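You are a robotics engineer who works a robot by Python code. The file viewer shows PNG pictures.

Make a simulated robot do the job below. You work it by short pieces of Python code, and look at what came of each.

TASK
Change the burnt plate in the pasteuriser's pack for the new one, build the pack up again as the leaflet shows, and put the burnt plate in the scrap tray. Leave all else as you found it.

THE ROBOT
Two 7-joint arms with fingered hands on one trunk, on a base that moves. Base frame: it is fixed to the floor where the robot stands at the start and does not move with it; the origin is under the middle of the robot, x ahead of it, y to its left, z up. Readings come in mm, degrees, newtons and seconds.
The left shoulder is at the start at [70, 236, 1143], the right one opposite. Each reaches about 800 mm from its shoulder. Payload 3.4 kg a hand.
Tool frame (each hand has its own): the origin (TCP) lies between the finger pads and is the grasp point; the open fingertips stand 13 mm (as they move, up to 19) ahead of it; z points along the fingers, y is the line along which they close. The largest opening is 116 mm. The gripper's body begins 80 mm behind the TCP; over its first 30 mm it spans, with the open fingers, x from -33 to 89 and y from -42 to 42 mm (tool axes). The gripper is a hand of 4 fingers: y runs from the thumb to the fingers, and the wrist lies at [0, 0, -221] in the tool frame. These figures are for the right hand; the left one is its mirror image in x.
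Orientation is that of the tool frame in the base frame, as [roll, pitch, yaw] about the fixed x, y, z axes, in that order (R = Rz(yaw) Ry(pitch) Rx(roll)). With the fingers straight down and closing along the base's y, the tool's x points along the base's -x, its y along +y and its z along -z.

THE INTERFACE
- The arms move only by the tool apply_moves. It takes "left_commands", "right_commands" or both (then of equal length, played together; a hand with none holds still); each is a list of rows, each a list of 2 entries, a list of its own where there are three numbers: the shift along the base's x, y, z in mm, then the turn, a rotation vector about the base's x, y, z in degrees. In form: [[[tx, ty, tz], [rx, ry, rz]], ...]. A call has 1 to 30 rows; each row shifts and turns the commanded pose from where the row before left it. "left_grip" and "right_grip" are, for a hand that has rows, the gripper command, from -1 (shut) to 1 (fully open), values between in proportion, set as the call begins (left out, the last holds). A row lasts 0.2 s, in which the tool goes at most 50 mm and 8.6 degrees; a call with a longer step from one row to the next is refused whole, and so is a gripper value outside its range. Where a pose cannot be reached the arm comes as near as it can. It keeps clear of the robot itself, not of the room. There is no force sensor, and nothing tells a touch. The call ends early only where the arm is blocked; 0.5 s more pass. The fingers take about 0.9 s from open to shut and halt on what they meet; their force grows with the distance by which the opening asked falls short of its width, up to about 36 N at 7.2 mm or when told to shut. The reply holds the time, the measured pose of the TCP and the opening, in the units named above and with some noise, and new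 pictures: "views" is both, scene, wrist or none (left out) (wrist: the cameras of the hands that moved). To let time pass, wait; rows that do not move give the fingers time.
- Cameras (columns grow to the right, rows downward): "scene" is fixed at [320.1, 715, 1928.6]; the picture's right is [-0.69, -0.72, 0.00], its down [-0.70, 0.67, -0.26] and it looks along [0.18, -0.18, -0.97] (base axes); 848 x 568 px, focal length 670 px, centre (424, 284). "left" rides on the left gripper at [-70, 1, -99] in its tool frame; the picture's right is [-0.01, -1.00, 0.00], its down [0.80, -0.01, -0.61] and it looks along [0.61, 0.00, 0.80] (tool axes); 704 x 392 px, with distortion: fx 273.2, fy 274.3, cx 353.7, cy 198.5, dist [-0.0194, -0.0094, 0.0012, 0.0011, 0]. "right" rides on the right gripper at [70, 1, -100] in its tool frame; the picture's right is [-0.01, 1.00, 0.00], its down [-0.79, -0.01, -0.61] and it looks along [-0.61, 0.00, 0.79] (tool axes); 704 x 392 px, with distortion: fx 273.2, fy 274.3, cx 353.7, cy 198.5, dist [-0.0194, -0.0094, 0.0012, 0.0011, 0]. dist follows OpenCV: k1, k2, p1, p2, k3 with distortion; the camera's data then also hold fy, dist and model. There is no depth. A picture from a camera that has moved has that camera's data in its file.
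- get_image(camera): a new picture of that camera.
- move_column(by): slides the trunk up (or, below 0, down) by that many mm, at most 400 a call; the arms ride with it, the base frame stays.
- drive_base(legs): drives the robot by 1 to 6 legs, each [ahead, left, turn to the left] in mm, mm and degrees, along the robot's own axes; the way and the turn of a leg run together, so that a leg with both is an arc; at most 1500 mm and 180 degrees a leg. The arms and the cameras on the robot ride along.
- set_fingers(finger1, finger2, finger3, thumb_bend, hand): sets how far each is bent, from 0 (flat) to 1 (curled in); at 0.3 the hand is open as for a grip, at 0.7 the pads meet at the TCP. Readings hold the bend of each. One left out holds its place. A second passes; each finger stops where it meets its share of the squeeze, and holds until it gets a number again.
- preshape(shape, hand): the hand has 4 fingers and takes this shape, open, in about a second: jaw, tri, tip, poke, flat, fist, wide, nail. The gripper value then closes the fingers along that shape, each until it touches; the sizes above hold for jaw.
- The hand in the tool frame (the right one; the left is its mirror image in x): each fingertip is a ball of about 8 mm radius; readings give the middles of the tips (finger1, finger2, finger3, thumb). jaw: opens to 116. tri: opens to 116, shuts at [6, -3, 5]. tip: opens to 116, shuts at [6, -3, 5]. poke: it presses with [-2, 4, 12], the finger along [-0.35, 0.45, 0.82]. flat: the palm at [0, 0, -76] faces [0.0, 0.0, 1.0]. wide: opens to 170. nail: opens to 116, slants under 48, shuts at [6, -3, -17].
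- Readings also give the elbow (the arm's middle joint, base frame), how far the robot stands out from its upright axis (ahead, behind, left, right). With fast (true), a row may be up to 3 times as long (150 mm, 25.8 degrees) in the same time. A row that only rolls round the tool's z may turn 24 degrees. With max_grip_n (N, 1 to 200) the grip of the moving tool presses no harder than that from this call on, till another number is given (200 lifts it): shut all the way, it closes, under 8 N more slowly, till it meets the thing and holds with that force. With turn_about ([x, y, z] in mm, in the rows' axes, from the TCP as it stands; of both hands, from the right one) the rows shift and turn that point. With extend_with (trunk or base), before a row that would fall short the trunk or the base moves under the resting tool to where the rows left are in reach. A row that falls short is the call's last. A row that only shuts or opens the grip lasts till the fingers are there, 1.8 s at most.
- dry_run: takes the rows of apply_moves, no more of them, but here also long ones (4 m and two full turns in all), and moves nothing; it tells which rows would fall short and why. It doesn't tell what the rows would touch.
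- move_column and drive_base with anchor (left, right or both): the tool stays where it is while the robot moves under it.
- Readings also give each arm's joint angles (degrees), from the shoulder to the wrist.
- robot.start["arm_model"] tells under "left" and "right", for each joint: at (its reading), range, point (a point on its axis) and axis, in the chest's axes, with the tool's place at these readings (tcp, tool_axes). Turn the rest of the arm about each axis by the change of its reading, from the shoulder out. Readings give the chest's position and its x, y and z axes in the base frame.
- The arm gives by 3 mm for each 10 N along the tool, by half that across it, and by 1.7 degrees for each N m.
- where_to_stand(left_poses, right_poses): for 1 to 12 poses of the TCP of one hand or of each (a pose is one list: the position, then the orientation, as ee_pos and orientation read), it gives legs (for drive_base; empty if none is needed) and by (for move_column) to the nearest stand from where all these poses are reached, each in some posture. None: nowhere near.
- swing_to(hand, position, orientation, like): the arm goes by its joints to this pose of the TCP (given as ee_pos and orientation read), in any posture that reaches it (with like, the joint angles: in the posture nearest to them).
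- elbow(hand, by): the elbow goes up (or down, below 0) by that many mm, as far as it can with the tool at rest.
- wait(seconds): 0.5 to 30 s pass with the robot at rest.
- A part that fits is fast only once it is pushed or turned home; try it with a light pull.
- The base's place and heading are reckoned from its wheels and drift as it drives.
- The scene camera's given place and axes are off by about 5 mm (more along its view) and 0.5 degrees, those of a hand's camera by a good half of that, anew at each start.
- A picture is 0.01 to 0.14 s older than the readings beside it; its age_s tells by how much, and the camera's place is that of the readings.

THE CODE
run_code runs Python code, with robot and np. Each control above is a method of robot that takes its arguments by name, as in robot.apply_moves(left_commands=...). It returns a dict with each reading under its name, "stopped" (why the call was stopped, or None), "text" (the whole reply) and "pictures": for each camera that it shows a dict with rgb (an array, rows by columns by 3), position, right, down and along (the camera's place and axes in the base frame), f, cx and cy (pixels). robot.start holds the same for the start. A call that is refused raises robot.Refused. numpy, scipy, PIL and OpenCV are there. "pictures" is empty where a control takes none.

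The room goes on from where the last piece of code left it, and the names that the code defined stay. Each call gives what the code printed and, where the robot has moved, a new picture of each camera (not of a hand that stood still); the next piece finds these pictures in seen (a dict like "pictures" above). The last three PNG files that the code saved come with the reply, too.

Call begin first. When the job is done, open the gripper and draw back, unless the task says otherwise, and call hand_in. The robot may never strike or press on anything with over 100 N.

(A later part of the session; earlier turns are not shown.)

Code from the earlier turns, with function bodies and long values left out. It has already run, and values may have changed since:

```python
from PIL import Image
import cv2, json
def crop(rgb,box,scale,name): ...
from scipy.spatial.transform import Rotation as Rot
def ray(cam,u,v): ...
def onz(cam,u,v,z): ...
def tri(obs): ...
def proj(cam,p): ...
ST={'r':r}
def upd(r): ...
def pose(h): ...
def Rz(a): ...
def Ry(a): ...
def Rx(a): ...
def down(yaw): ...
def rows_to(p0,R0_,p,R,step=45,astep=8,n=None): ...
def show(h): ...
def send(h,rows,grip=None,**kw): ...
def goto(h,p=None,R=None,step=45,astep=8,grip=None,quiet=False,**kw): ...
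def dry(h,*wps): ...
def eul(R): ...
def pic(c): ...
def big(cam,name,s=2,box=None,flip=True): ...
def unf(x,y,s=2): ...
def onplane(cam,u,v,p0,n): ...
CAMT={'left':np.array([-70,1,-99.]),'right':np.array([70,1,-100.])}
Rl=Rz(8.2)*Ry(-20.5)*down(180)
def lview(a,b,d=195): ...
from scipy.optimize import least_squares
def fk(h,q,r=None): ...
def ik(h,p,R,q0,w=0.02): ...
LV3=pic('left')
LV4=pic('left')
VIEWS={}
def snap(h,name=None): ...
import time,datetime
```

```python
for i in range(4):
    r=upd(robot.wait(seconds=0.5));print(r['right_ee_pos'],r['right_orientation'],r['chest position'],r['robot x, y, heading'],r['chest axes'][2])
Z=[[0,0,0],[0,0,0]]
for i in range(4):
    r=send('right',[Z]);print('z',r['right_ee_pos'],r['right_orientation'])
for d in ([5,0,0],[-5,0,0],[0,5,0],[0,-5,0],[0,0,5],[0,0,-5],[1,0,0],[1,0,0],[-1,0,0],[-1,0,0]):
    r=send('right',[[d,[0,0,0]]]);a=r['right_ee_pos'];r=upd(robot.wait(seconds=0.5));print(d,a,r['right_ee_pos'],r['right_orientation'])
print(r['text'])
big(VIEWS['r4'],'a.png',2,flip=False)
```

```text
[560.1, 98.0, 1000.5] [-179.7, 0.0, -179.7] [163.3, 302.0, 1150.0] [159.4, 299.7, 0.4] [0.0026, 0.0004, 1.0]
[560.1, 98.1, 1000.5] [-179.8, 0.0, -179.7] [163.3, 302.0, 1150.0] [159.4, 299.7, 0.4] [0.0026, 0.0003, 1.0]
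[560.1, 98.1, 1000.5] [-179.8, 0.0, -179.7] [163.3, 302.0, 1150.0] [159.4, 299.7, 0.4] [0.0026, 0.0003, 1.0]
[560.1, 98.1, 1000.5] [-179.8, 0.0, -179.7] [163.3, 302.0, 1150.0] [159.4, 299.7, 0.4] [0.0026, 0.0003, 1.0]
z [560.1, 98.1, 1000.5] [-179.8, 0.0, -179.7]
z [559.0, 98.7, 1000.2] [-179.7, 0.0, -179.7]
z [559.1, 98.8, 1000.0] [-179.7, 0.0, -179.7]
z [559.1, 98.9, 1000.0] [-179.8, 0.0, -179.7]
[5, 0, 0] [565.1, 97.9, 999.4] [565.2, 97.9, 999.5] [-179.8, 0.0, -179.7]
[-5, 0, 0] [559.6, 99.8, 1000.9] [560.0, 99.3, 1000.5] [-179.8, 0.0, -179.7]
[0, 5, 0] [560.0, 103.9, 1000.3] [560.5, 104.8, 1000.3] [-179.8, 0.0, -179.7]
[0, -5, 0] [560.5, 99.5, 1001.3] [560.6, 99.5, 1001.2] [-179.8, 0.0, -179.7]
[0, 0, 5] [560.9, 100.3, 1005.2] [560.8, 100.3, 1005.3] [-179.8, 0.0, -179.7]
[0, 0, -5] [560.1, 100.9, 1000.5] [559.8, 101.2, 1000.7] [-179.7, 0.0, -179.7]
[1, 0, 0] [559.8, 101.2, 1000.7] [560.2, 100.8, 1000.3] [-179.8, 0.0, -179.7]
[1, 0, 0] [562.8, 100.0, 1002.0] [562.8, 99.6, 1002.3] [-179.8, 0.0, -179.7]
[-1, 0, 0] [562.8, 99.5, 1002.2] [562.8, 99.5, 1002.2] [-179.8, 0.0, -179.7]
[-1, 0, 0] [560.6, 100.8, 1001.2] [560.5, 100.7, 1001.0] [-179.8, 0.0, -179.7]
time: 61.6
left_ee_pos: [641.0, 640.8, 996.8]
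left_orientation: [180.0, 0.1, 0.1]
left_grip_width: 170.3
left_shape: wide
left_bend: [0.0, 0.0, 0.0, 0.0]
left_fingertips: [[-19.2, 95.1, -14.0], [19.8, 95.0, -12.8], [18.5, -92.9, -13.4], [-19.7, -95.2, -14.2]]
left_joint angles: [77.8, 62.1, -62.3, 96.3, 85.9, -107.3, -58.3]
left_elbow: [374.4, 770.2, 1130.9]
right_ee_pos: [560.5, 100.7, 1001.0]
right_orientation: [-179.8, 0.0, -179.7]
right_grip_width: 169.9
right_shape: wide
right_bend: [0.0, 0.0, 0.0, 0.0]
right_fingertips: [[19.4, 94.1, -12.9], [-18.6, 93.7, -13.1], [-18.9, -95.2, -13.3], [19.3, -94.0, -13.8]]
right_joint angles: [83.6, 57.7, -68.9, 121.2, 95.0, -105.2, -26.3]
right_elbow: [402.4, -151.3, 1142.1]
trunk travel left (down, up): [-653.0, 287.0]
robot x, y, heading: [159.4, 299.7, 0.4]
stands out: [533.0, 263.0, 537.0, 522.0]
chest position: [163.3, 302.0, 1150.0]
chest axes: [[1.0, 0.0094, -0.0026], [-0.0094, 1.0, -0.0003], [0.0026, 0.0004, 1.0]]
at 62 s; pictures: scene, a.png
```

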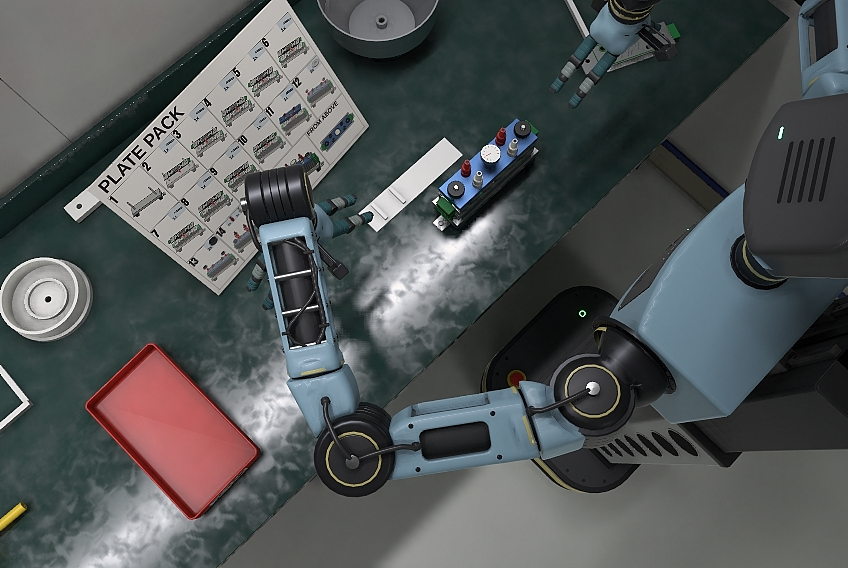

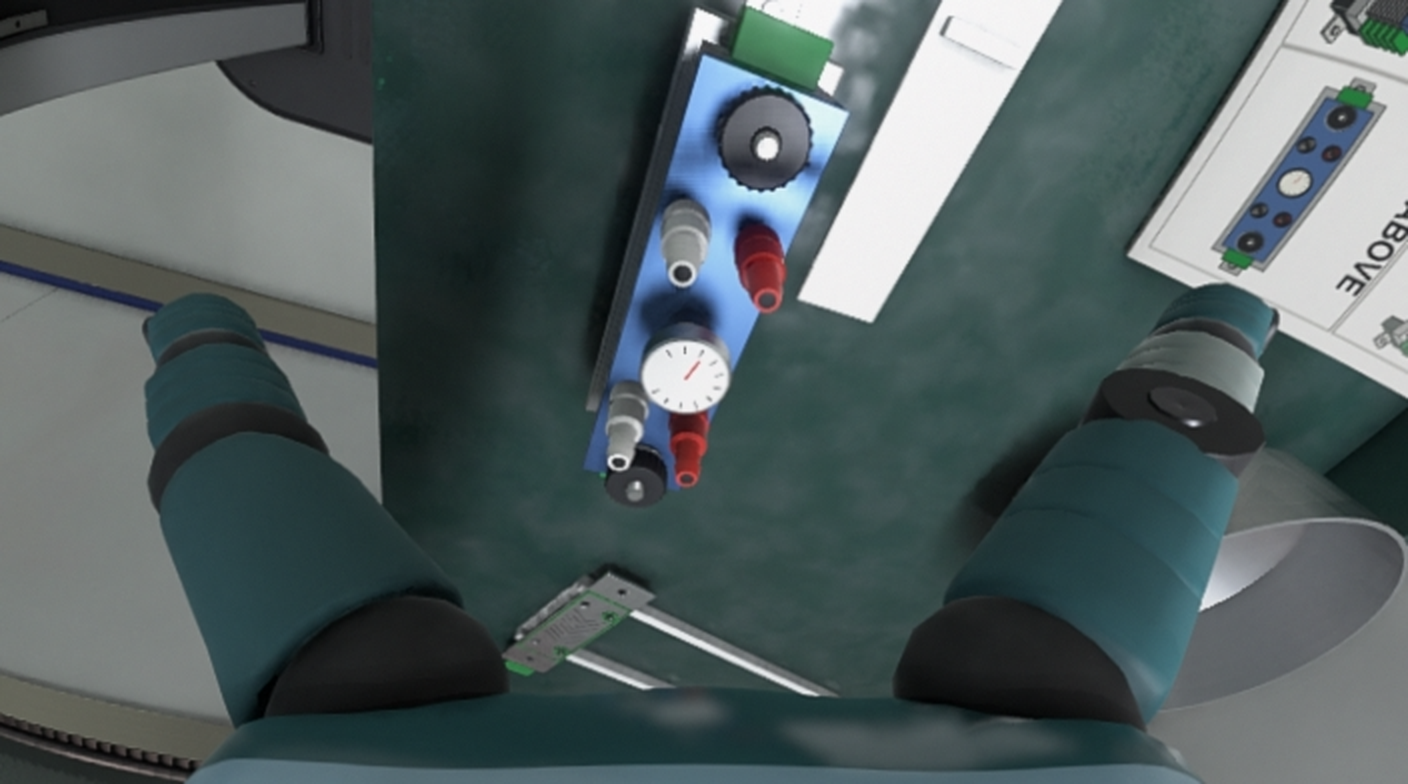

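```python
def s2(d): return {k:(v[0]/2-.5,v[1]/2-.5) for k,v in d.items()}
def s3f(d,box=(130,60,580,330),s=3): return {k:(box[2]-v[0]/s-.5,box[3]-v[1]/s-.5) for k,v in d.items()}
OBS={
'r1':s2(dict(pR=(506,316),pL=(944,310),wR=(593,303),wL=(856,300),rR=(604,377),rL=(845,375),FR=(470,224),FL=(979,218),sFR=(702,389),sFL=(1037,387),sNL=(1063,319))),
'r2':s2(dict(pR=(666,165),pL=(857,478),wR=(769,270),wL=(868,446),rR=(691,313),rL=(802,474),FR=(714,60),BR=(584,151),FL=(907,447),sNR=(643,283),sFR=(575,321),sFL=(748,526),sNL=(804,504))),
'r3':s2(dict(pR=(903,162),pL=(621,455),wR=(857,305),wL=(697,454),rR=(795,254),rL=(638,421),BR=(870,53),FR=(966,160),BL=(565,415),sFR=(552,50),sNR=(636,122),sNL=(456,400),sFL=(383,361))),
'r4':s2(dict(pL=(767,147),pR=(635,492),wL=(682,273),wR=(619,462),rL=(767,299),rR=(686,479),FL=(702,54),BL=(849,113),FR=(584,468),sNR=(798,299),sFR=(872,323))),
'f1':s3f(dict(pL=(377,243),pR=(937,240),wL=(493,221),wR=(822,219),rL=(506,153),rR=(810,152),FL=(334,369),FR=(984,364),sNL=(198,336),sFL=(231,257))),
'f2':s3f(dict(FL=(218,231),FR=(1102,224),sNL=(98,406))),
}
CAL={'left':np.zeros(6),'right':np.zeros(6)}
def fix(c,x=None):
    if x is None: x=CAL[c['h']]
    M=np.array([c['right'],c['down'],c['along']]).T
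    U,_,Vt=np.linalg.svd(M);M=U@Vt
    d=dict(c);d['position']=c['position']+M@x[:3]
    M2=M@Rot.from_rotvec(np.radians(x[3:6])).as_matrix()
    d['right'],d['down'],d['along']=M2.T
    return d
def BA(OBS,h):
    names=sorted({k for o in OBS.values() for k in o})
    X0=np.array([tri([(VIEWS[v],*o[k]) for v,o in OBS.items() if k in o])[0] for k in names])
    def f(x):
        X=x[6:].reshape(-1,3);res=[x[:3]/3*0.5,x[3:6]/0.3*0.5]
        for v,o in OBS.items():
            c=fix(VIEWS[v],x[:6]);ks=list(o)
            res.append((proj(c,X[[names.index(k) for k in ks]])-np.array([o[k] for k in ks])).ravel())
        return np.concatenate(res)
    x0=np.r_[np.zeros(6),X0.ravel()];print('rms0',np.sqrt(np.mean(f(x0)**2)))
    s=least_squares(f,x0,loss='soft_l1');print('rms',np.sqrt(np.mean(s.fun**2)),np.round(s.x[:6],2).tolist())
    i=6
    for v,o in OBS.items(): print(v,s.fun[i:i+2*len(o)].reshape(-1,2).mean(0),np.abs(s.fun[i:i+2*len(o)]).max());i+=2*len(o)
    return s.x[:6],dict(zip(names,s.x[6:].reshape(-1,3)))
CAL['right'],PT=BA(OBS,'right')
for k,v in PT.items():print(k,v)
for v in VIEWS:
    c=VIEWS[v];print(v,c['tR'].inv().apply(c['position']-c['tp']))
```

```text
rms0 0.6889786274549936
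rms 0.5360808234659357 [-0.25, 3.47, -1.6, 0.36, 0.07, -0.5]
r1 [-0.2 -0.3] 1.08691073040103
r2 [-0.3  0.4] 1.5681276032446476
r3 [ 0.2 -0.1] 1.1782607294607033
r4 [-0.3  0.1] 1.3617460284861238
f1 [ 0.2 -0.2] 0.7316121793019192
f2 [1.5 0.2] 2.376601292340297
BL [624.6 397.2 876.7]
BR [626.5 208.3 878.2]
FL [573.2 396.4 876.3]
FR [575.4 207.2 877.2]
pL [599.2 382.3 899.9]
pR [601.4 222.6 900.4]
rL [613.3 344.7 921.1]
rR [614.4 260.8 921.4]
sFL [716.5 513.6 783.1]
sFR [718.1 291.7 785.1]
sNL [665.9 511.8 782.8]
sNR [669.5 291.7 784.3]
wL [585.3 344.1 920.7]
wR [586.6 260.3 920.9]
f1 [ 69.   -0.5 -99.7]
f2 [ 67.9  -0.8 -99.5]
r1 [  67.7    0.6 -100.3]
r2 [  68.4   -0.7 -100.8]
r3 [  71.4   -1.  -100.9]
r4 [ 67.9   3.9 -99.8]
at 62 s; pictures: none, as the robot has not moved
```

```python
CMD={}
def sync(h): CMD[h]=pose(h)
sync('left');CMD['right']=(np.array([560.3,99.8,1000.7]),pose('right')[1])
def send(h,rows,grip=None,**kw):
    r=None
    for i in range(0,len(rows),30):
        a={h+'_commands':rows[i:i+30]}
        if grip is not None: a[h+'_grip']=float(grip)
        r=upd(robot.apply_moves(**a,**kw))
        p,R=CMD[h]
        for d,w in rows[i:i+30]:
            p=p+np.array(d);R=Rot.from_rotvec(w,degrees=True)*R
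        CMD[h]=(p,R)
        if r['stopped']:
            print('STOPPED',r['stopped']); sync(h); break
    return r
def goto(h,p=None,R=None,step=45,astep=8,grip=None,quiet=False,**kw):
    p0,R0_=CMD[h]
    if p is None: p=p0
    if R is None: R=R0_
    r=send(h,rows_to(p0,R0_,p,R,step,astep),grip,**kw)
    if not quiet: show(h)
    return r
def rel(h,d,**kw): return goto(h,CMD[h][0]+np.array(d,float),**kw)
def wait(s=0.5): return upd(robot.wait(seconds=s))
def snap(h,name=None,w=0.5):
    if w: wait(w)
    rr=robot.get_image(camera=h);c=dict(rr['pictures'][h])
    p,R=pose(h);c['tp']=p;c['tR']=R;c['h']=h;c['r']=ST['r']
    if name: VIEWS[name]=c
    return c
def gv(w): return float(np.clip(w/58-1,-1,1))
def grip(h,w=None,g=None,**kw):
    r=send(h,[Z],gv(w) if g is None else g,**kw)
    print(h,'w',r[h+'_grip_width'],'tips',r[h+'_fingertips'],'bend',r[h+'_bend'],'pos',r[h+'_ee_pos']);return r
def shape(h,s): return upd(robot.preshape(shape=s,hand=h))
Rside=Rz(-90)*Ry(-52)*down(180)
dry('left',([560,450,1060],down(135)),([560,300,1045],Rside))
```

```text
every row is in reach
left fingertips at the last pose, as now bent (base frame): [[465.0, 324.0, 1040.0], [465.0, 300.0, 1070.0], [654.0, 300.0, 1070.0], [655.0, 324.0, 1040.0]]
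at 62 s; pictures: scene
```

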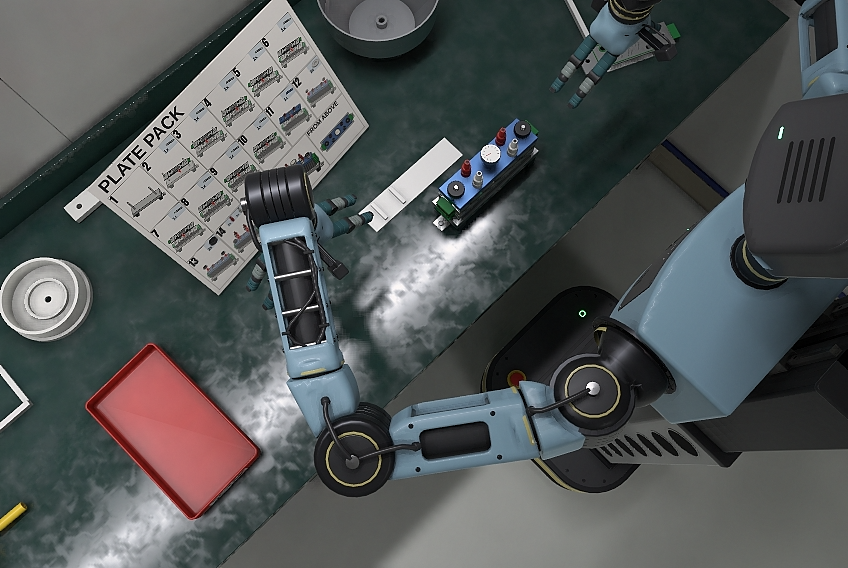

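```python
shape('right','jaw')
goto('right',[560,200,1010],down(90))
goto('left',[560,450,1060],down(135));goto('left',[560,300,1045],Rside)
ims=[]
for s,w in [('jaw',50),('tri',30),('tip',30),('tip',50),('nail',30),('nail',50)]:
    if ST['r']['right_shape']!=s: shape('right',s)
    grip('right',w)
    c=snap('left','sh_%s%d'%(s,w));ims.append(np.rot90(c['rgb'][90:330,230:480],2))
im=np.vstack([np.hstack(ims[:3]),np.hstack(ims[3:])])
Image.fromarray(im).resize((1500,960),Image.LANCZOS).save('a.png')
```

```text
right pos [561.6, 200.4, 1010.4] ori [179.7, -0.2, -90.3] w 115.9 J [92.2, 38.3, -76.5, 114.0, 97.7, -103.1, -102.5] t 65.5 stopped None
left pos [561.1, 451.5, 1061.1] ori [179.9, 0.0, -44.7] w 170.3 J [101.7, 45.2, -76.9, 112.8, 106.3, -106.1, -64.5] t 67.3 stopped None
left pos [560.7, 299.0, 1046.1] ori [179.9, -52.4, -89.8] w 170.3 J [74.6, 50.6, -65.7, 120.6, 109.0, -57.3, -116.4] t 70.1 stopped None
right w 48.9 tips [[18.9, 31.8, 5.6], [-18.9, 31.7, 6.0], [-20.1, -32.7, 4.7], [19.0, -32.5, 5.2]] bend [0.53, 0.53, 0.53, 0.53] pos [560.3, 199.9, 1010.7]
right w 28.9 tips [[18.9, 20.9, 3.9], [-19.3, 20.8, 4.2], [-18.9, -22.5, 3.6], [20.1, -23.6, 5.9]] bend [0.61, 0.61, 0.61, 0.6] pos [560.3, 199.8, 1010.7]
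right w 27.8 tips [[18.0, 19.2, 3.9], [-19.0, 18.8, 4.4], [-19.0, -19.1, 3.8], [19.1, -20.7, 3.1]] bend [0.63, 0.63, 0.62, 0.6] pos [560.3, 199.9, 1010.7]
right w 48.9 tips [[19.1, 32.0, 4.1], [-19.4, 32.5, 4.7], [-19.5, -32.5, 5.1], [19.1, -33.0, 5.1]] bend [0.53, 0.53, 0.53, 0.53] pos [560.3, 199.8, 1010.7]
right w 29.5 tips [[19.1, 23.6, -18.8], [-18.2, 22.9, -16.9], [-18.9, -22.2, -16.6], [19.2, -23.0, -17.5]] bend [0.64, 0.64, 0.64, 0.48] pos [560.3, 199.8, 1010.7]
right w 49.4 tips [[19.0, 29.8, -13.5], [-19.6, 30.1, -13.1], [-18.9, -29.2, -13.1], [18.7, -30.0, -12.8]] bend [0.57, 0.57, 0.57, 0.48] pos [560.3, 199.8, 1010.7]
at 85 s; pictures: scene, right, left, a.png
```

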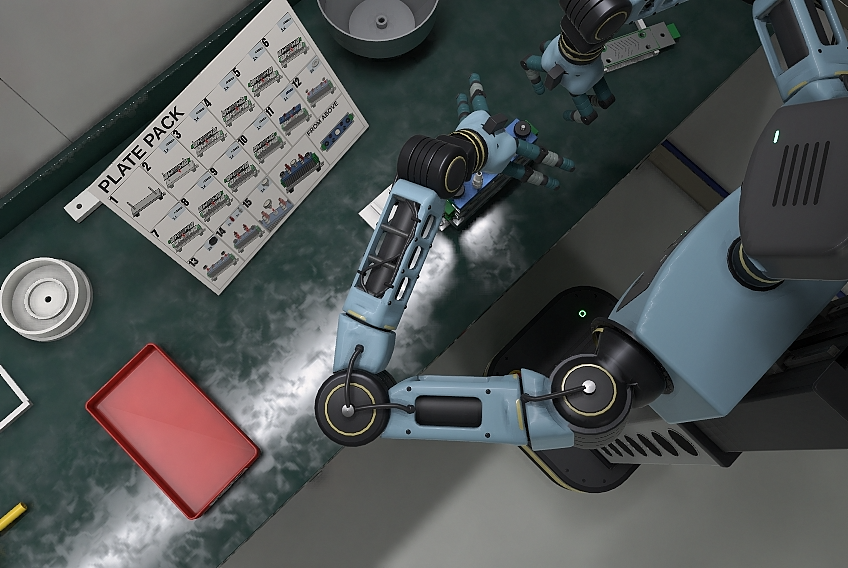

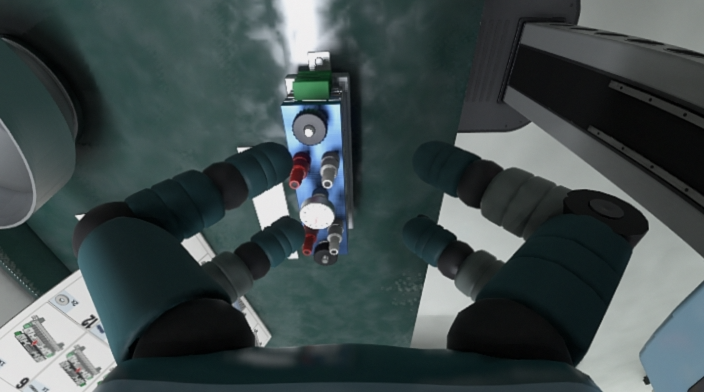

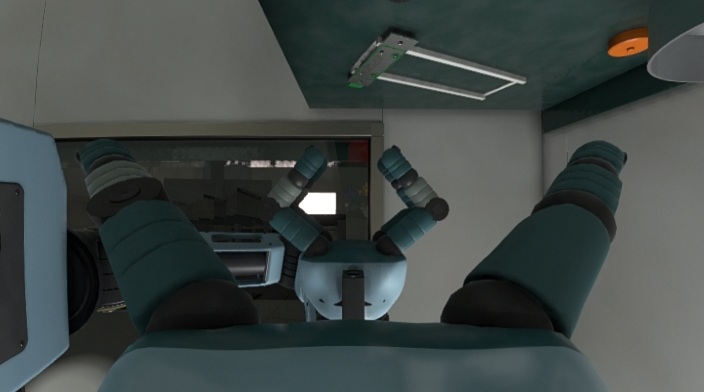

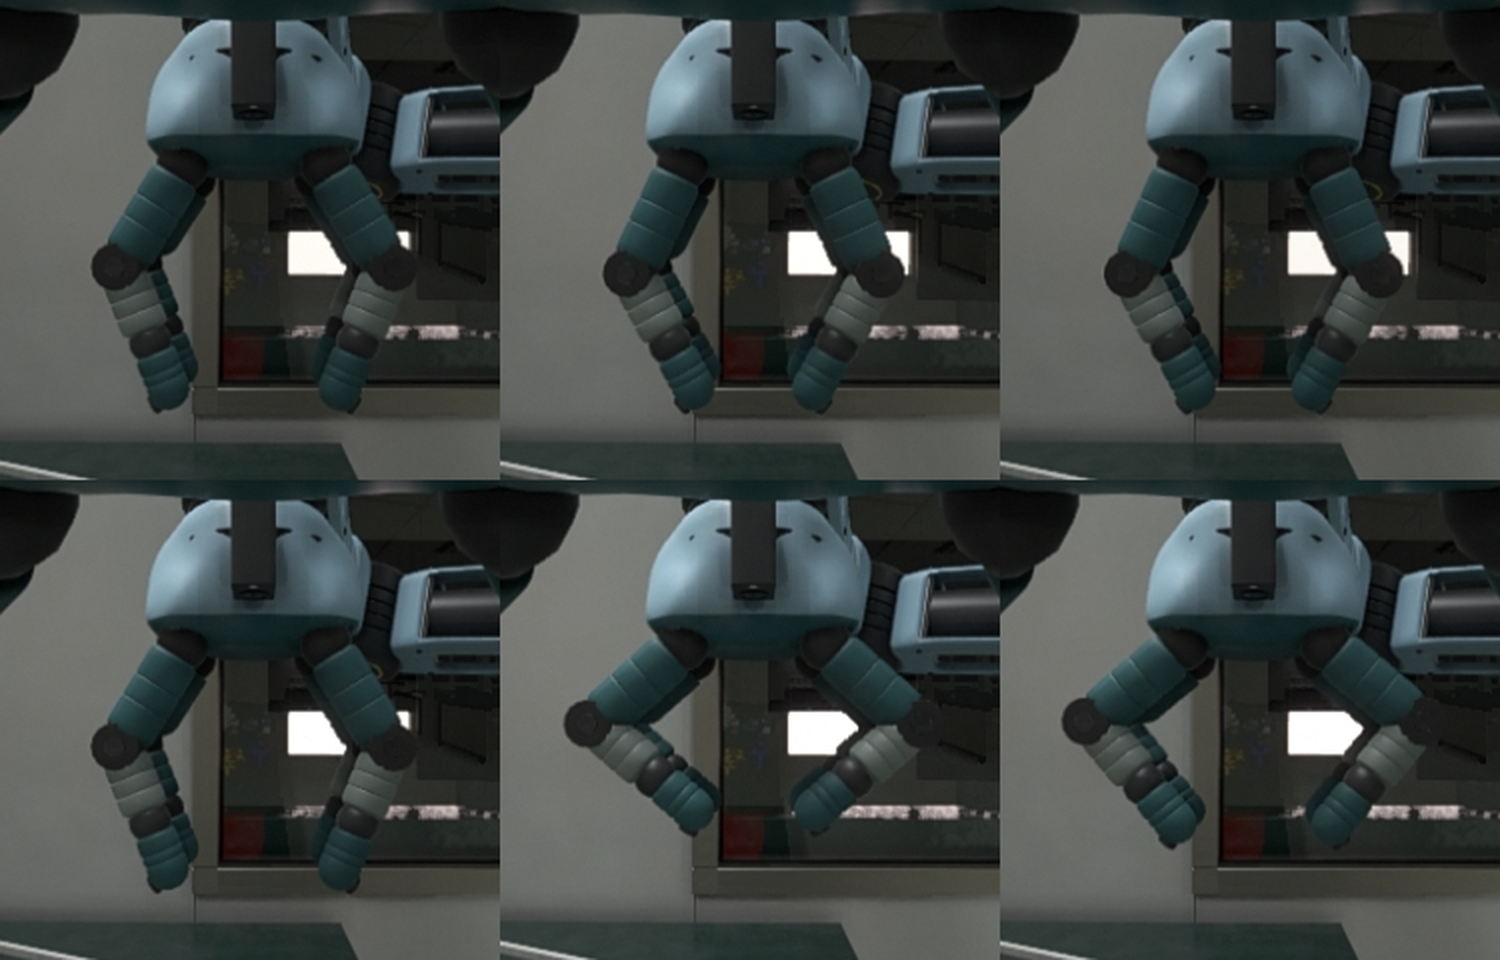

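```python
shape('right','wide')
goto('left',[560,450,1060],down(135),quiet=True);goto('left',[560,620,1020],down(135),quiet=True)
for nm,p,yaw in [('a1',[600,230,945],90),('a2',[610,290,950],135),('a3',[560,300,945],0),('a4',[590,290,950],45),('a5',[600,370,945],-90),('a6',[590,320,950],-45)]:
    if nm in('a3','a5'): goto('right',[590,300,975],down(yaw+45),quiet=True)
    goto('right',p,down(yaw),quiet=True);c=snap('right',nm);print(nm,c['tp'],c['tR'].inv().apply(c['position']-c['tp']))
goto('right',[590,300,990],down(0),quiet=True);goto('right',[560,50,1000],down(45))
for nm,p,yaw in [('b1',[600,370,945],90),('b2',[610,310,950],45),('b3',[560,300,945],180),('b4',[590,310,950],135),('b5',[600,250,945],250)]:
    if nm=='b1': goto('left',[600,420,1000],down(yaw),quiet=True)
    if nm in('b3','b5'): goto('left',[590,300,975],down(yaw-60),quiet=True)
    goto('left',p,down(yaw),quiet=True);c=snap('left',nm);print(nm,c['tp'],c['tR'].inv().apply(c['position']-c['tp']),ST['r']['left_joint angles'])
goto('left',[590,320,1000],down(180),quiet=True);goto('left',[560,620,1000],down(135))
```

```text
a1 [601.5 231.5 945.6] [  70.4   -1.5 -100.4]
a2 [611.8 289.7 949.5] [  69.5    0.7 -100.2]
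a3 [559.4 299.1 944.7] [  67.9   -0.4 -100.6]
a4 [589.4 289.1 949.6] [ 69.4  -0.1 -99.9]
a5 [599.5 368.5 945.1] [  68.1    1.8 -100. ]
a6 [590.  318.3 950.7] [ 69.3   2.8 -99.9]
right pos [560.1, 49.5, 1000.9] ori [179.9, 0.2, -135.3] w 169.2 J [85.4, 67.3, -70.0, 121.3, 96.8, -104.1, -79.6] t 113.2 stopped None
b1 [601.2 370.6 947.2] [-72.6  -0.4 -99. ] [87.5, 29.9, -82.6, 103.0, 89.0, -96.3, -107.4]
b2 [612.5 311.  950.6] [-71.1   1.  -98.5] [87.0, 17.4, -82.9, 92.3, 87.3, -96.1, -151.0]
b3 [561.8 301.3 946.1] [-69.9   0.2 -99.2] [86.5, 18.2, -82.7, 102.6, 88.1, -96.8, -6.5]
b4 [591.1 310.7 950.1] [-68.7  -0.7 -97.9] [86.8, 18.6, -81.8, 97.3, 87.6, -97.4, -57.4]
b5 [603.6 252.8 947.3] [-71.    1.7 -98.2] [87.4, 6.0, -82.7, 83.7, 86.5, -96.7, 56.9]
left pos [560.6, 622.9, 1000.1] ori [-179.8, -0.2, -45.0] w 170.3 J [86.7, 76.2, -72.3, 117.7, 95.9, -103.0, -93.5] t 136.8 stopped None
at 137 s; pictures: scene, right, left
```

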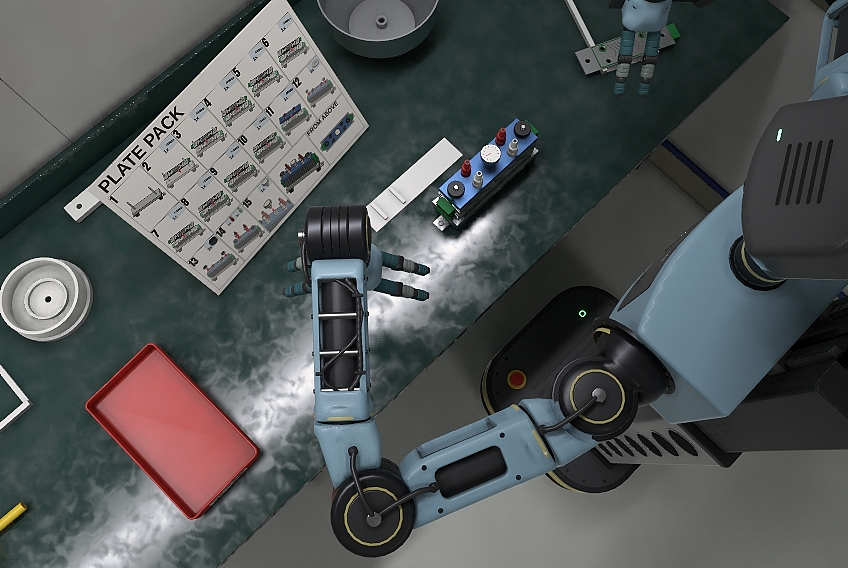

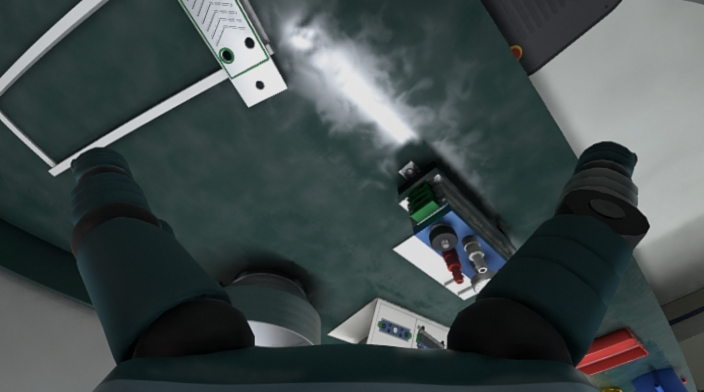

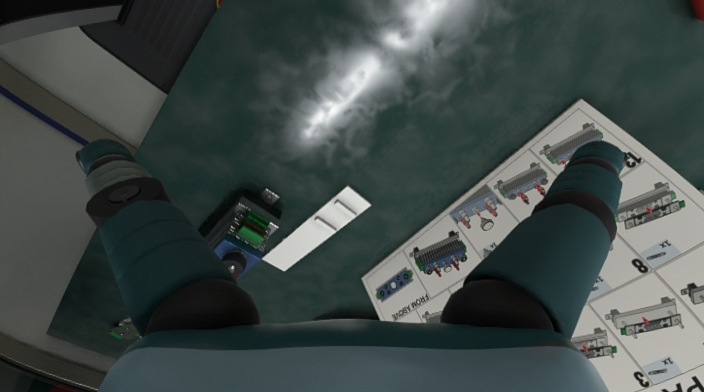

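```python
from scipy.ndimage import map_coordinates
def sample(cam,pts,gray=True):
    uv=proj(cam,pts.reshape(-1,3));img=cam['rgb'].astype(float)
    ch=[map_coordinates(img[...,k],[uv[:,1],uv[:,0]],order=1,cval=0) for k in range(3)]
    return np.stack(ch,-1).reshape(pts.shape[:-1]+(3,))
def radial(cam,p,rmax,search=3,rmin=0,nr=14):
    rr=np.linspace(rmin+0.2,rmax,nr);th=np.linspace(0,2*np.pi,32,endpoint=False)
    off=np.stack([np.outer(rr,np.cos(th)),np.outer(rr,np.sin(th)),np.zeros((nr,32))],-1)
    best=np.array(p,float)
    for s,n in ((search,13),(search/5,9),(search/20,7)):
        g=np.linspace(-s,s,n);C=np.array([[a,b,0] for a in g for b in g])+best
        v=sample(cam,C[:,None,None,:]+off[None])
        m=v.mean(2,keepdims=True);w=rr[None,:,None,None]
        within=(w*(v-m)**2).sum((1,2,3));mm=(w*v).sum((1,2),keepdims=True)/(rr.sum()*32);tot=(w*(v-mm)**2).sum((1,2,3))
        sc=1-within/(tot+1e-6)
        sc2=(tot-within)*sc if s==search else sc
        i=np.argmax(sc2);best=C[i]
    return best,sc[i]
def rect(cam,c,size,res=0.25):
    gx=np.arange(size[0]/2,-size[0]/2,-res);gy=np.arange(size[1]/2,-size[1]/2,-res)
    X,Y=np.meshgrid(gx,gy,indexing='ij');pts=np.stack([X+c[0],Y+c[1],np.full_like(X,c[2])],-1)
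    return np.clip(sample(cam,pts),0,255).astype(np.uint8)
PT['g']=np.array([600.1,302.4,914.])
OB2={};tiles=[]
for v in ['a1','a2','a3','a4','a5','a6','r1','r2','r3','r4','b1','b2','b3','b4','b5']:
    c=fix(VIEWS[v]);OB2[v]={};row=[]
    for k in ['wR','wL','rR','rL','pR','pL']:
        b,sc=radial(c,PT[k],4.0,search=3.5)
        t=rect(c,b,(16,16),0.2).copy();t[40,38:43]=(0,255,0);t[38:43,40]=(0,255,0)
        cv2.putText(t,'%s %.2f'%(v,sc),(0,10),0,0.35,(255,255,0));row.append(t)
        OB2[v][k]=(proj(c,b),sc)
    tiles.append(np.vstack(row))
Image.fromarray(np.hstack(tiles)).save('a.png')
```

```text
at 137 s; pictures: a.png
```

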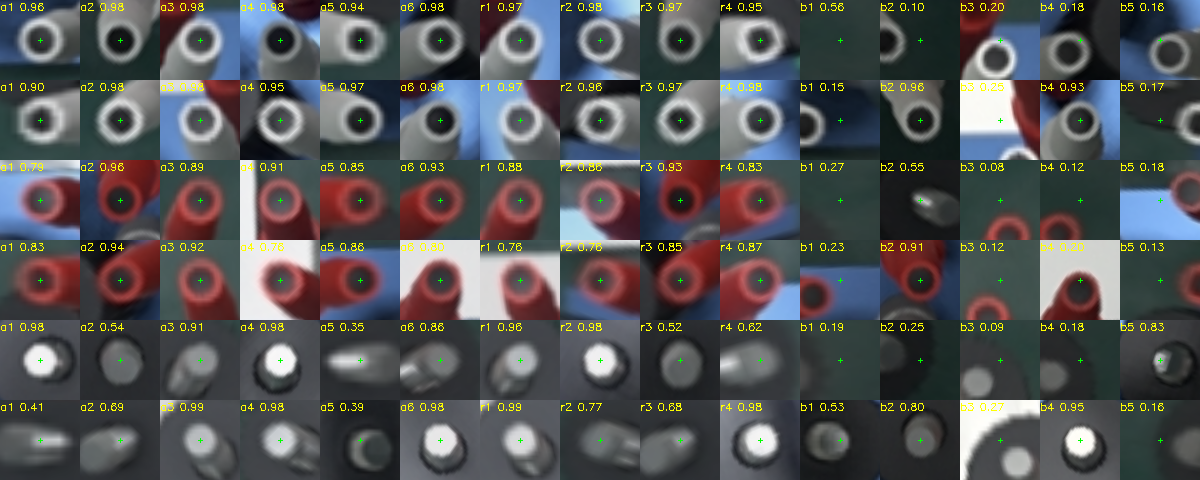

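```python
OR={v:{k:o[0] for k,o in OB2[v].items() if o[1]>(0.9 if k[0]=='p' else 0.7)} for v in OB2 if v[0]=='a'}
x,PT2=BA(OR,'right');print({k:v.round(1).tolist() for k,v in PT2.items()})
CAMAX={'right':np.array([[-0.01,1,0],[-0.7950,-0.008,-0.6064],[-0.6064,-0.006,0.7951]])}
for v in list(OR):
    c=dict(VIEWS[v]);print(v,c['tR'].inv().apply(np.array([c['right'],c['down'],c['along']])).round(4).tolist())
    c['position']=c['tp']+c['tR'].apply(CAMT['right']);VIEWS[v+'t']=c
x2,PT3=BA({v+'t':o for v,o in OR.items()},'right');print({k:v.round(1).tolist() for k,v in PT3.items()})
big(VIEWS['b3'],'a.png',2,flip=False);big(VIEWS['b1'],'b.png',2,flip=False)
```

```text
rms0 0.9003197059138736
rms 0.5260659658892132 [-1.31, 1.38, -0.82, 0.08, 0.65, -0.41]
a1 [0.  0.1] 0.40768334727061983
a2 [ 0.8 -0.4] 0.9636870329752014
a3 [0.8 0.1] 1.2386446306940684
a4 [-0.5  0.7] 1.0107893114339959
a5 [-0.1 -0.3] 0.4341236249447036
a6 [-0.7 -0.2] 1.0163257321276546
{'pL': [597.9, 383.1, 899.6], 'pR': [599.9, 222.3, 899.9], 'rL': [612.0, 344.6, 920.1], 'rR': [613.4, 260.7, 919.8], 'wL': [584.0, 344.1, 920.0], 'wR': [585.3, 260.2, 919.7]}
a1 [[-0.0083, 1.0, 0.0027], [-0.7961, -0.005, -0.6051], [-0.605, -0.007, 0.7961]]
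a2 [[-0.0083, 0.9999, 0.0012], [-0.7938, -0.0059, -0.6081], [-0.608, -0.006, 0.7939]]
a3 [[-0.0093, 0.9999, -0.0009], [-0.7946, -0.0081, -0.6071], [-0.607, -0.0049, 0.7947]]
a4 [[-0.0099, 0.9999, 0.0017], [-0.7934, -0.0069, -0.6087], [-0.6086, -0.0074, 0.7935]]
a5 [[-0.0104, 0.9999, 0.0016], [-0.796, -0.0073, -0.6052], [-0.6051, -0.0075, 0.7961]]
a6 [[-0.0106, 0.9998, 0.0015], [-0.7948, -0.0075, -0.6067], [-0.6067, -0.0077, 0.7949]]
rms0 0.9817685436698856
rms 0.8028974618388989 [1.57, -0.26, 1.21, 0.13, -0.33, 0.68]
a1t [-0.2 -0.4] 0.6955167983380193
a2t [0.6 1.7] 2.3252237892950376
a3t [-0.2  0.5] 0.882884067426005
a4t [-0.5 -0.1] 0.7471366367201995
a5t [0.2 0.2] 0.37416747626480173
a6t [ 0.4 -1.9] 2.4307533676102366
{'pL': [597.7, 383.2, 897.3], 'pR': [596.6, 222.8, 896.0], 'rL': [611.7, 345.1, 916.1], 'rR': [611.1, 260.7, 916.0], 'wL': [583.4, 345.3, 916.1], 'wR': [582.8, 260.9, 916.0]}
at 137 s; pictures: a.png, b.png
```

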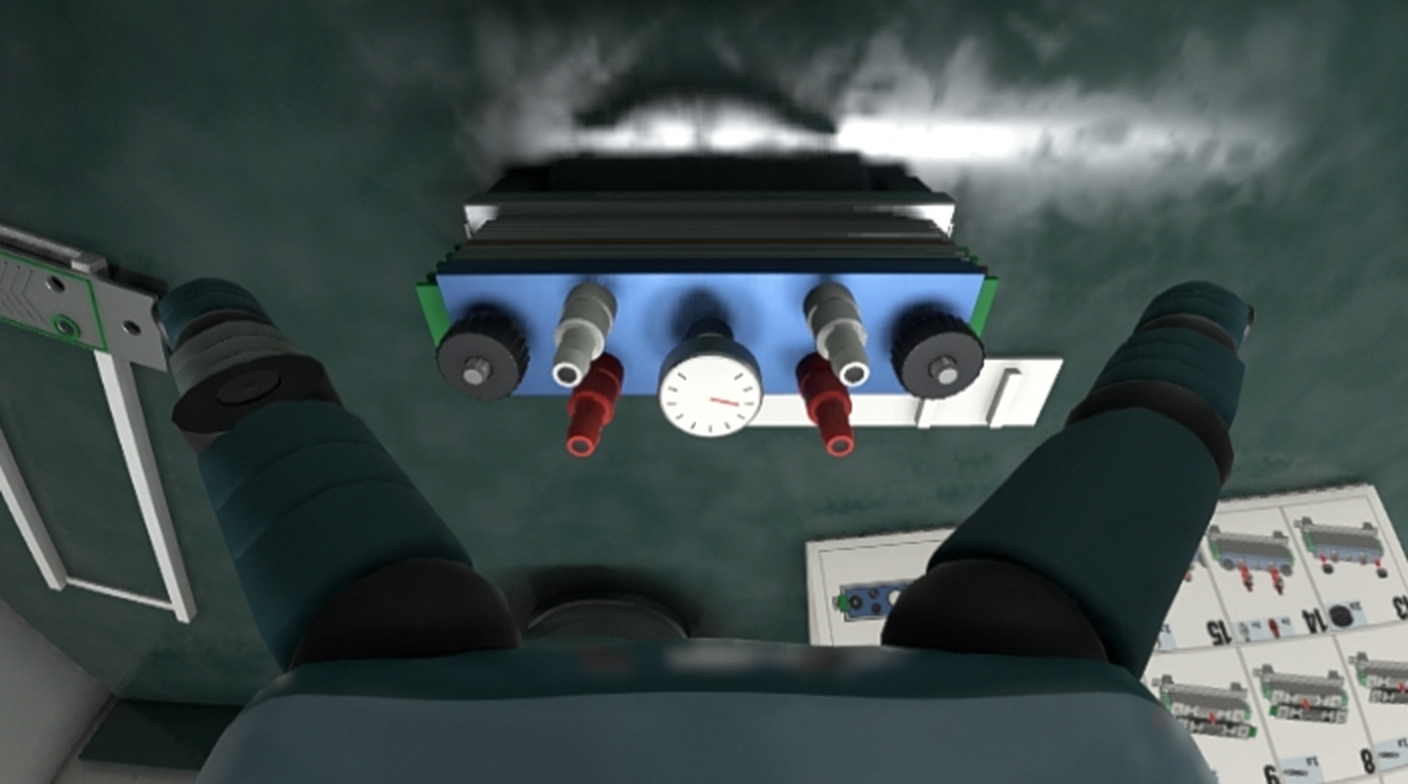

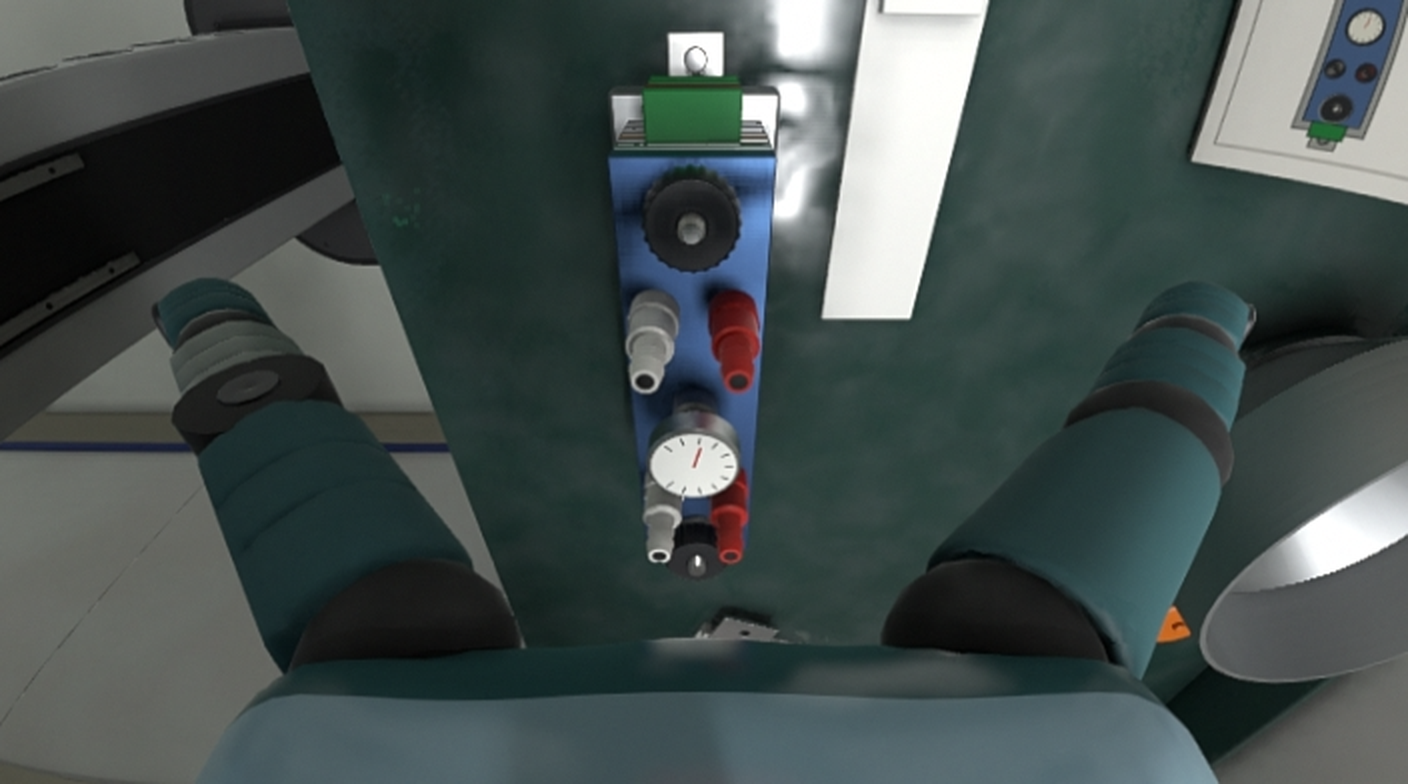

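```python
CAL['right']=x
seed={'b3':s2(dict(wR=(567,373),wL=(853,373),rR=(580,445),rL=(840,445),pR=(474,376),pL=(946,376))),'b1':s2(dict(wL=(646,381),rL=(738,381),wR=(659,554),rR=(731,555),pL=(690,234)))}
def f(xx): return np.concatenate([(proj(fix(VIEWS[v],xx),PT2[k])-uv) for v,o in seed.items() for k,uv in o.items()]+[xx[:3]/6,xx[3:]/0.6])
s=least_squares(f,np.zeros(6));print(s.x,np.abs(s.fun).max());CAL['left']=s.x
OL={}
for v in ['b1','b2','b3','b4','b5']:
    c=fix(VIEWS[v]);OL[v]={}
    for k in ['wR','wL','rR','rL','pR','pL']:
        b,sc=radial(c,PT2[k],4.0,search=3.5)
        if sc>(0.9 if k[0]=='p' else 0.7): OL[v][k]=proj(c,b)
    print(v,list(OL[v]))
xl,PTL=BA(OL,'left');print({k:v.round(1).tolist() for k,v in PTL.items()})
OR2={v:{k:o[0] for k,o in OB2[v].items() if o[1]>(0.9 if k[0]=='p' else 0.7)} for v in OB2 if v[0]!='b'}
for v in ('f1','f2'): OR2[v]=OBS[v]
for v in ('r1','r2','r3','r4'): OR2[v].update({k:o for k,o in OBS[v].items() if k[0] in 'FBs'})
xr,PTR=BA(OR2,'right');print({k:v.round(1).tolist() for k,v in PTR.items()})
```

```text
[ 0.3  4.9 -4.4 -0.3 -0.1 -0.2] 2.2319450573988604
b1 ['wR', 'wL', 'rR', 'rL']
b2 ['wR', 'wL', 'rR', 'rL']
b3 ['wR', 'wL', 'rR', 'rL', 'pR', 'pL']
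b4 ['wR', 'wL', 'rR', 'rL', 'pL']
b5 ['wR', 'wL', 'rR', 'rL']
rms0 1.289856245279167
rms 0.6536490291951835 [1.84, 0.1, 0.1, 0.09, -0.22, 0.74]
b1 [ 0.4 -0.2] 0.5179095636223678
b2 [0.1 0.9] 1.0544652435605713
b3 [-0.7 -0.1] 1.532942548531821
b4 [ 0.5 -0.8] 1.4952971843749765
b5 [-0.3  0.4] 0.4970993230366503
{'pL': [597.7, 383.5, 895.5], 'pR': [319.6, 432.6, 1295.0], 'rL': [613.5, 346.3, 911.0], 'rR': [613.2, 261.1, 910.8], 'wL': [585.1, 346.4, 911.0], 'wR': [584.8, 261.3, 910.8]}
rms0 0.8996248946968045
rms 0.7395901073441626 [0.56, 4.53, -3.81, 0.41, -0.08, -0.58]
a1 [0.  0.2] 0.322546019560491
a2 [ 0.6 -1. ] 1.2995155279651271
a3 [1.3 0.5] 1.9394554348882593
a4 [-0.5  1.1] 1.266715938478768
a5 [ 1.  -0.3] 1.1950390485941966
a6 [0.1 0. ] 0.49734370434021
r1 [-0.5 -0.9] 1.9568722261823552
r2 [-0.2  0.1] 1.4176036596732047
r3 [0.3 0.3] 1.107505370102075
r4 [-1.1 -0.1] 2.3065911266099874
f1 [-0.  -0.1] 0.6812773964480812
f2 [1.1 0.1] 1.60974092924954
{'BL': [624.7, 397.8, 877.8], 'BR': [626.5, 207.7, 879.5], 'FL': [573.1, 397.1, 877.5], 'FR': [575.3, 206.8, 878.7], 'pL': [598.7, 383.0, 902.3], 'pR': [600.2, 222.1, 904.0], 'rL': [612.5, 344.7, 923.4], 'rR': [613.7, 260.7, 923.4], 'sFL': [717.3, 515.0, 783.2], 'sFR': [718.9, 291.6, 785.3], 'sNL': [666.3, 513.0, 783.0], 'sNR': [670.0, 291.7, 784.5], 'wL': [584.5, 344.2, 923.4], 'wR': [585.6, 260.3, 923.4]}
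at 137 s; pictures: none, as the robot has not moved
```

```python
CAMAX={}
for h,v in (('right','a'),('left','b')):
    Ms=[VIEWS[k]['tR'].inv().as_matrix()@np.array([VIEWS[k]['right'],VIEWS[k]['down'],VIEWS[k]['along']]).T for k in VIEWS if k[0]==v and len(k)==2]
    U,_,Vt=np.linalg.svd(np.mean(Ms,0));CAMAX[h]=U@Vt
def toolcam(c,x=None):
    h=c['h'];d=dict(c);d['position']=CAMT[h].copy();d['right'],d['down'],d['along']=CAMAX[h].T
    return fix(d,x)
def sph(cam,p,r,n=40):
    d=p-cam['position'];L=np.linalg.norm(d);d/=L;a=np.cross(d,cam['right']);a/=np.linalg.norm(a);b=np.cross(d,a)
    t=np.linspace(0,2*np.pi,n)[:,None];rr=r*L/np.sqrt(L*L-r*r)
    return proj(cam,p+rr*(np.cos(t)*a+np.sin(t)*b))
def overlay(c,curves,box,s,col=(255,255,0),gain=1.0):
    im=cv2.resize(np.clip(c['rgb'][box[1]:box[3],box[0]:box[2]]*gain,0,255).astype(np.uint8),None,fx=s,fy=s,interpolation=cv2.INTER_CUBIC)
    for cu in curves:
        q=((np.atleast_2d(cu)-box[:2]+0.5)*s-0.5)
        if len(q)==1: cv2.drawMarker(im,tuple(int(round(t)) for t in q[0]),col,cv2.MARKER_CROSS,9,1)
        else: cv2.polylines(im,[np.round(q*16).astype(np.int32)],False,col,1,cv2.LINE_AA,4)
    return im
goto('right',[520,120,900],down(0),quiet=True);goto('left',[560,620,900],down(180),quiet=True)
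for h in ('right','left'):
    shape(h,'jaw')
    for w in (116,50,4):
        grip(h,w);snap(h,'ft_%s%d'%(h,w))
for h,f in (('right','a'),('left','b')):
    ims=[]
    for w in (116,50,4):
        c=VIEWS['ft_%s%d'%(h,w)];tc=toolcam(c,np.zeros(6))
        ims.append(overlay(c,[sph(tc,np.array(t),8) for t in c['r'][h+'_fingertips']],(150,100,560,240),3.5,gain=1.6))
    Image.fromarray(np.vstack(ims)).save(f+'.png')
```

```text
right w 115.0 tips [[19.0, 65.6, 3.9], [-19.1, 66.8, 4.5], [-18.7, -65.9, 4.2], [18.0, -66.4, 3.4]] bend [0.3, 0.29, 0.3, 0.31] pos [520.6, 118.5, 900.3]
right w 49.0 tips [[18.8, 33.1, 4.8], [-19.2, 33.1, 4.9], [-18.9, -32.2, 5.5], [19.0, -33.0, 5.2]] bend [0.53, 0.53, 0.53, 0.53] pos [520.7, 118.5, 900.3]
right w 3.3 tips [[19.8, 8.8, 4.7], [-18.8, 10.7, 4.6], [-18.9, -9.1, 4.7], [19.7, -10.6, 5.7]] bend [0.69, 0.69, 0.7, 0.69] pos [520.7, 118.5, 900.3]
left w 115.3 tips [[-19.9, 65.6, 5.4], [18.6, 65.8, 4.4], [19.1, -66.9, 5.1], [-18.0, -66.1, 6.4]] bend [0.3, 0.3, 0.29, 0.31] pos [562.1, 621.9, 899.9]
left w 49.8 tips [[-18.7, 33.2, 5.3], [19.4, 33.4, 5.0], [18.3, -33.1, 3.7], [-19.4, -32.9, 4.6]] bend [0.53, 0.53, 0.53, 0.53] pos [562.1, 621.9, 899.9]
left w 5.1 tips [[-19.0, 5.1, 2.4], [19.3, 5.9, 3.1], [19.2, -6.4, 2.8], [-19.0, -6.4, 3.0]] bend [0.72, 0.72, 0.71, 0.69] pos [562.1, 621.9, 899.9]
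at 154 s; pictures: scene, right, left, a.png, b.png
```

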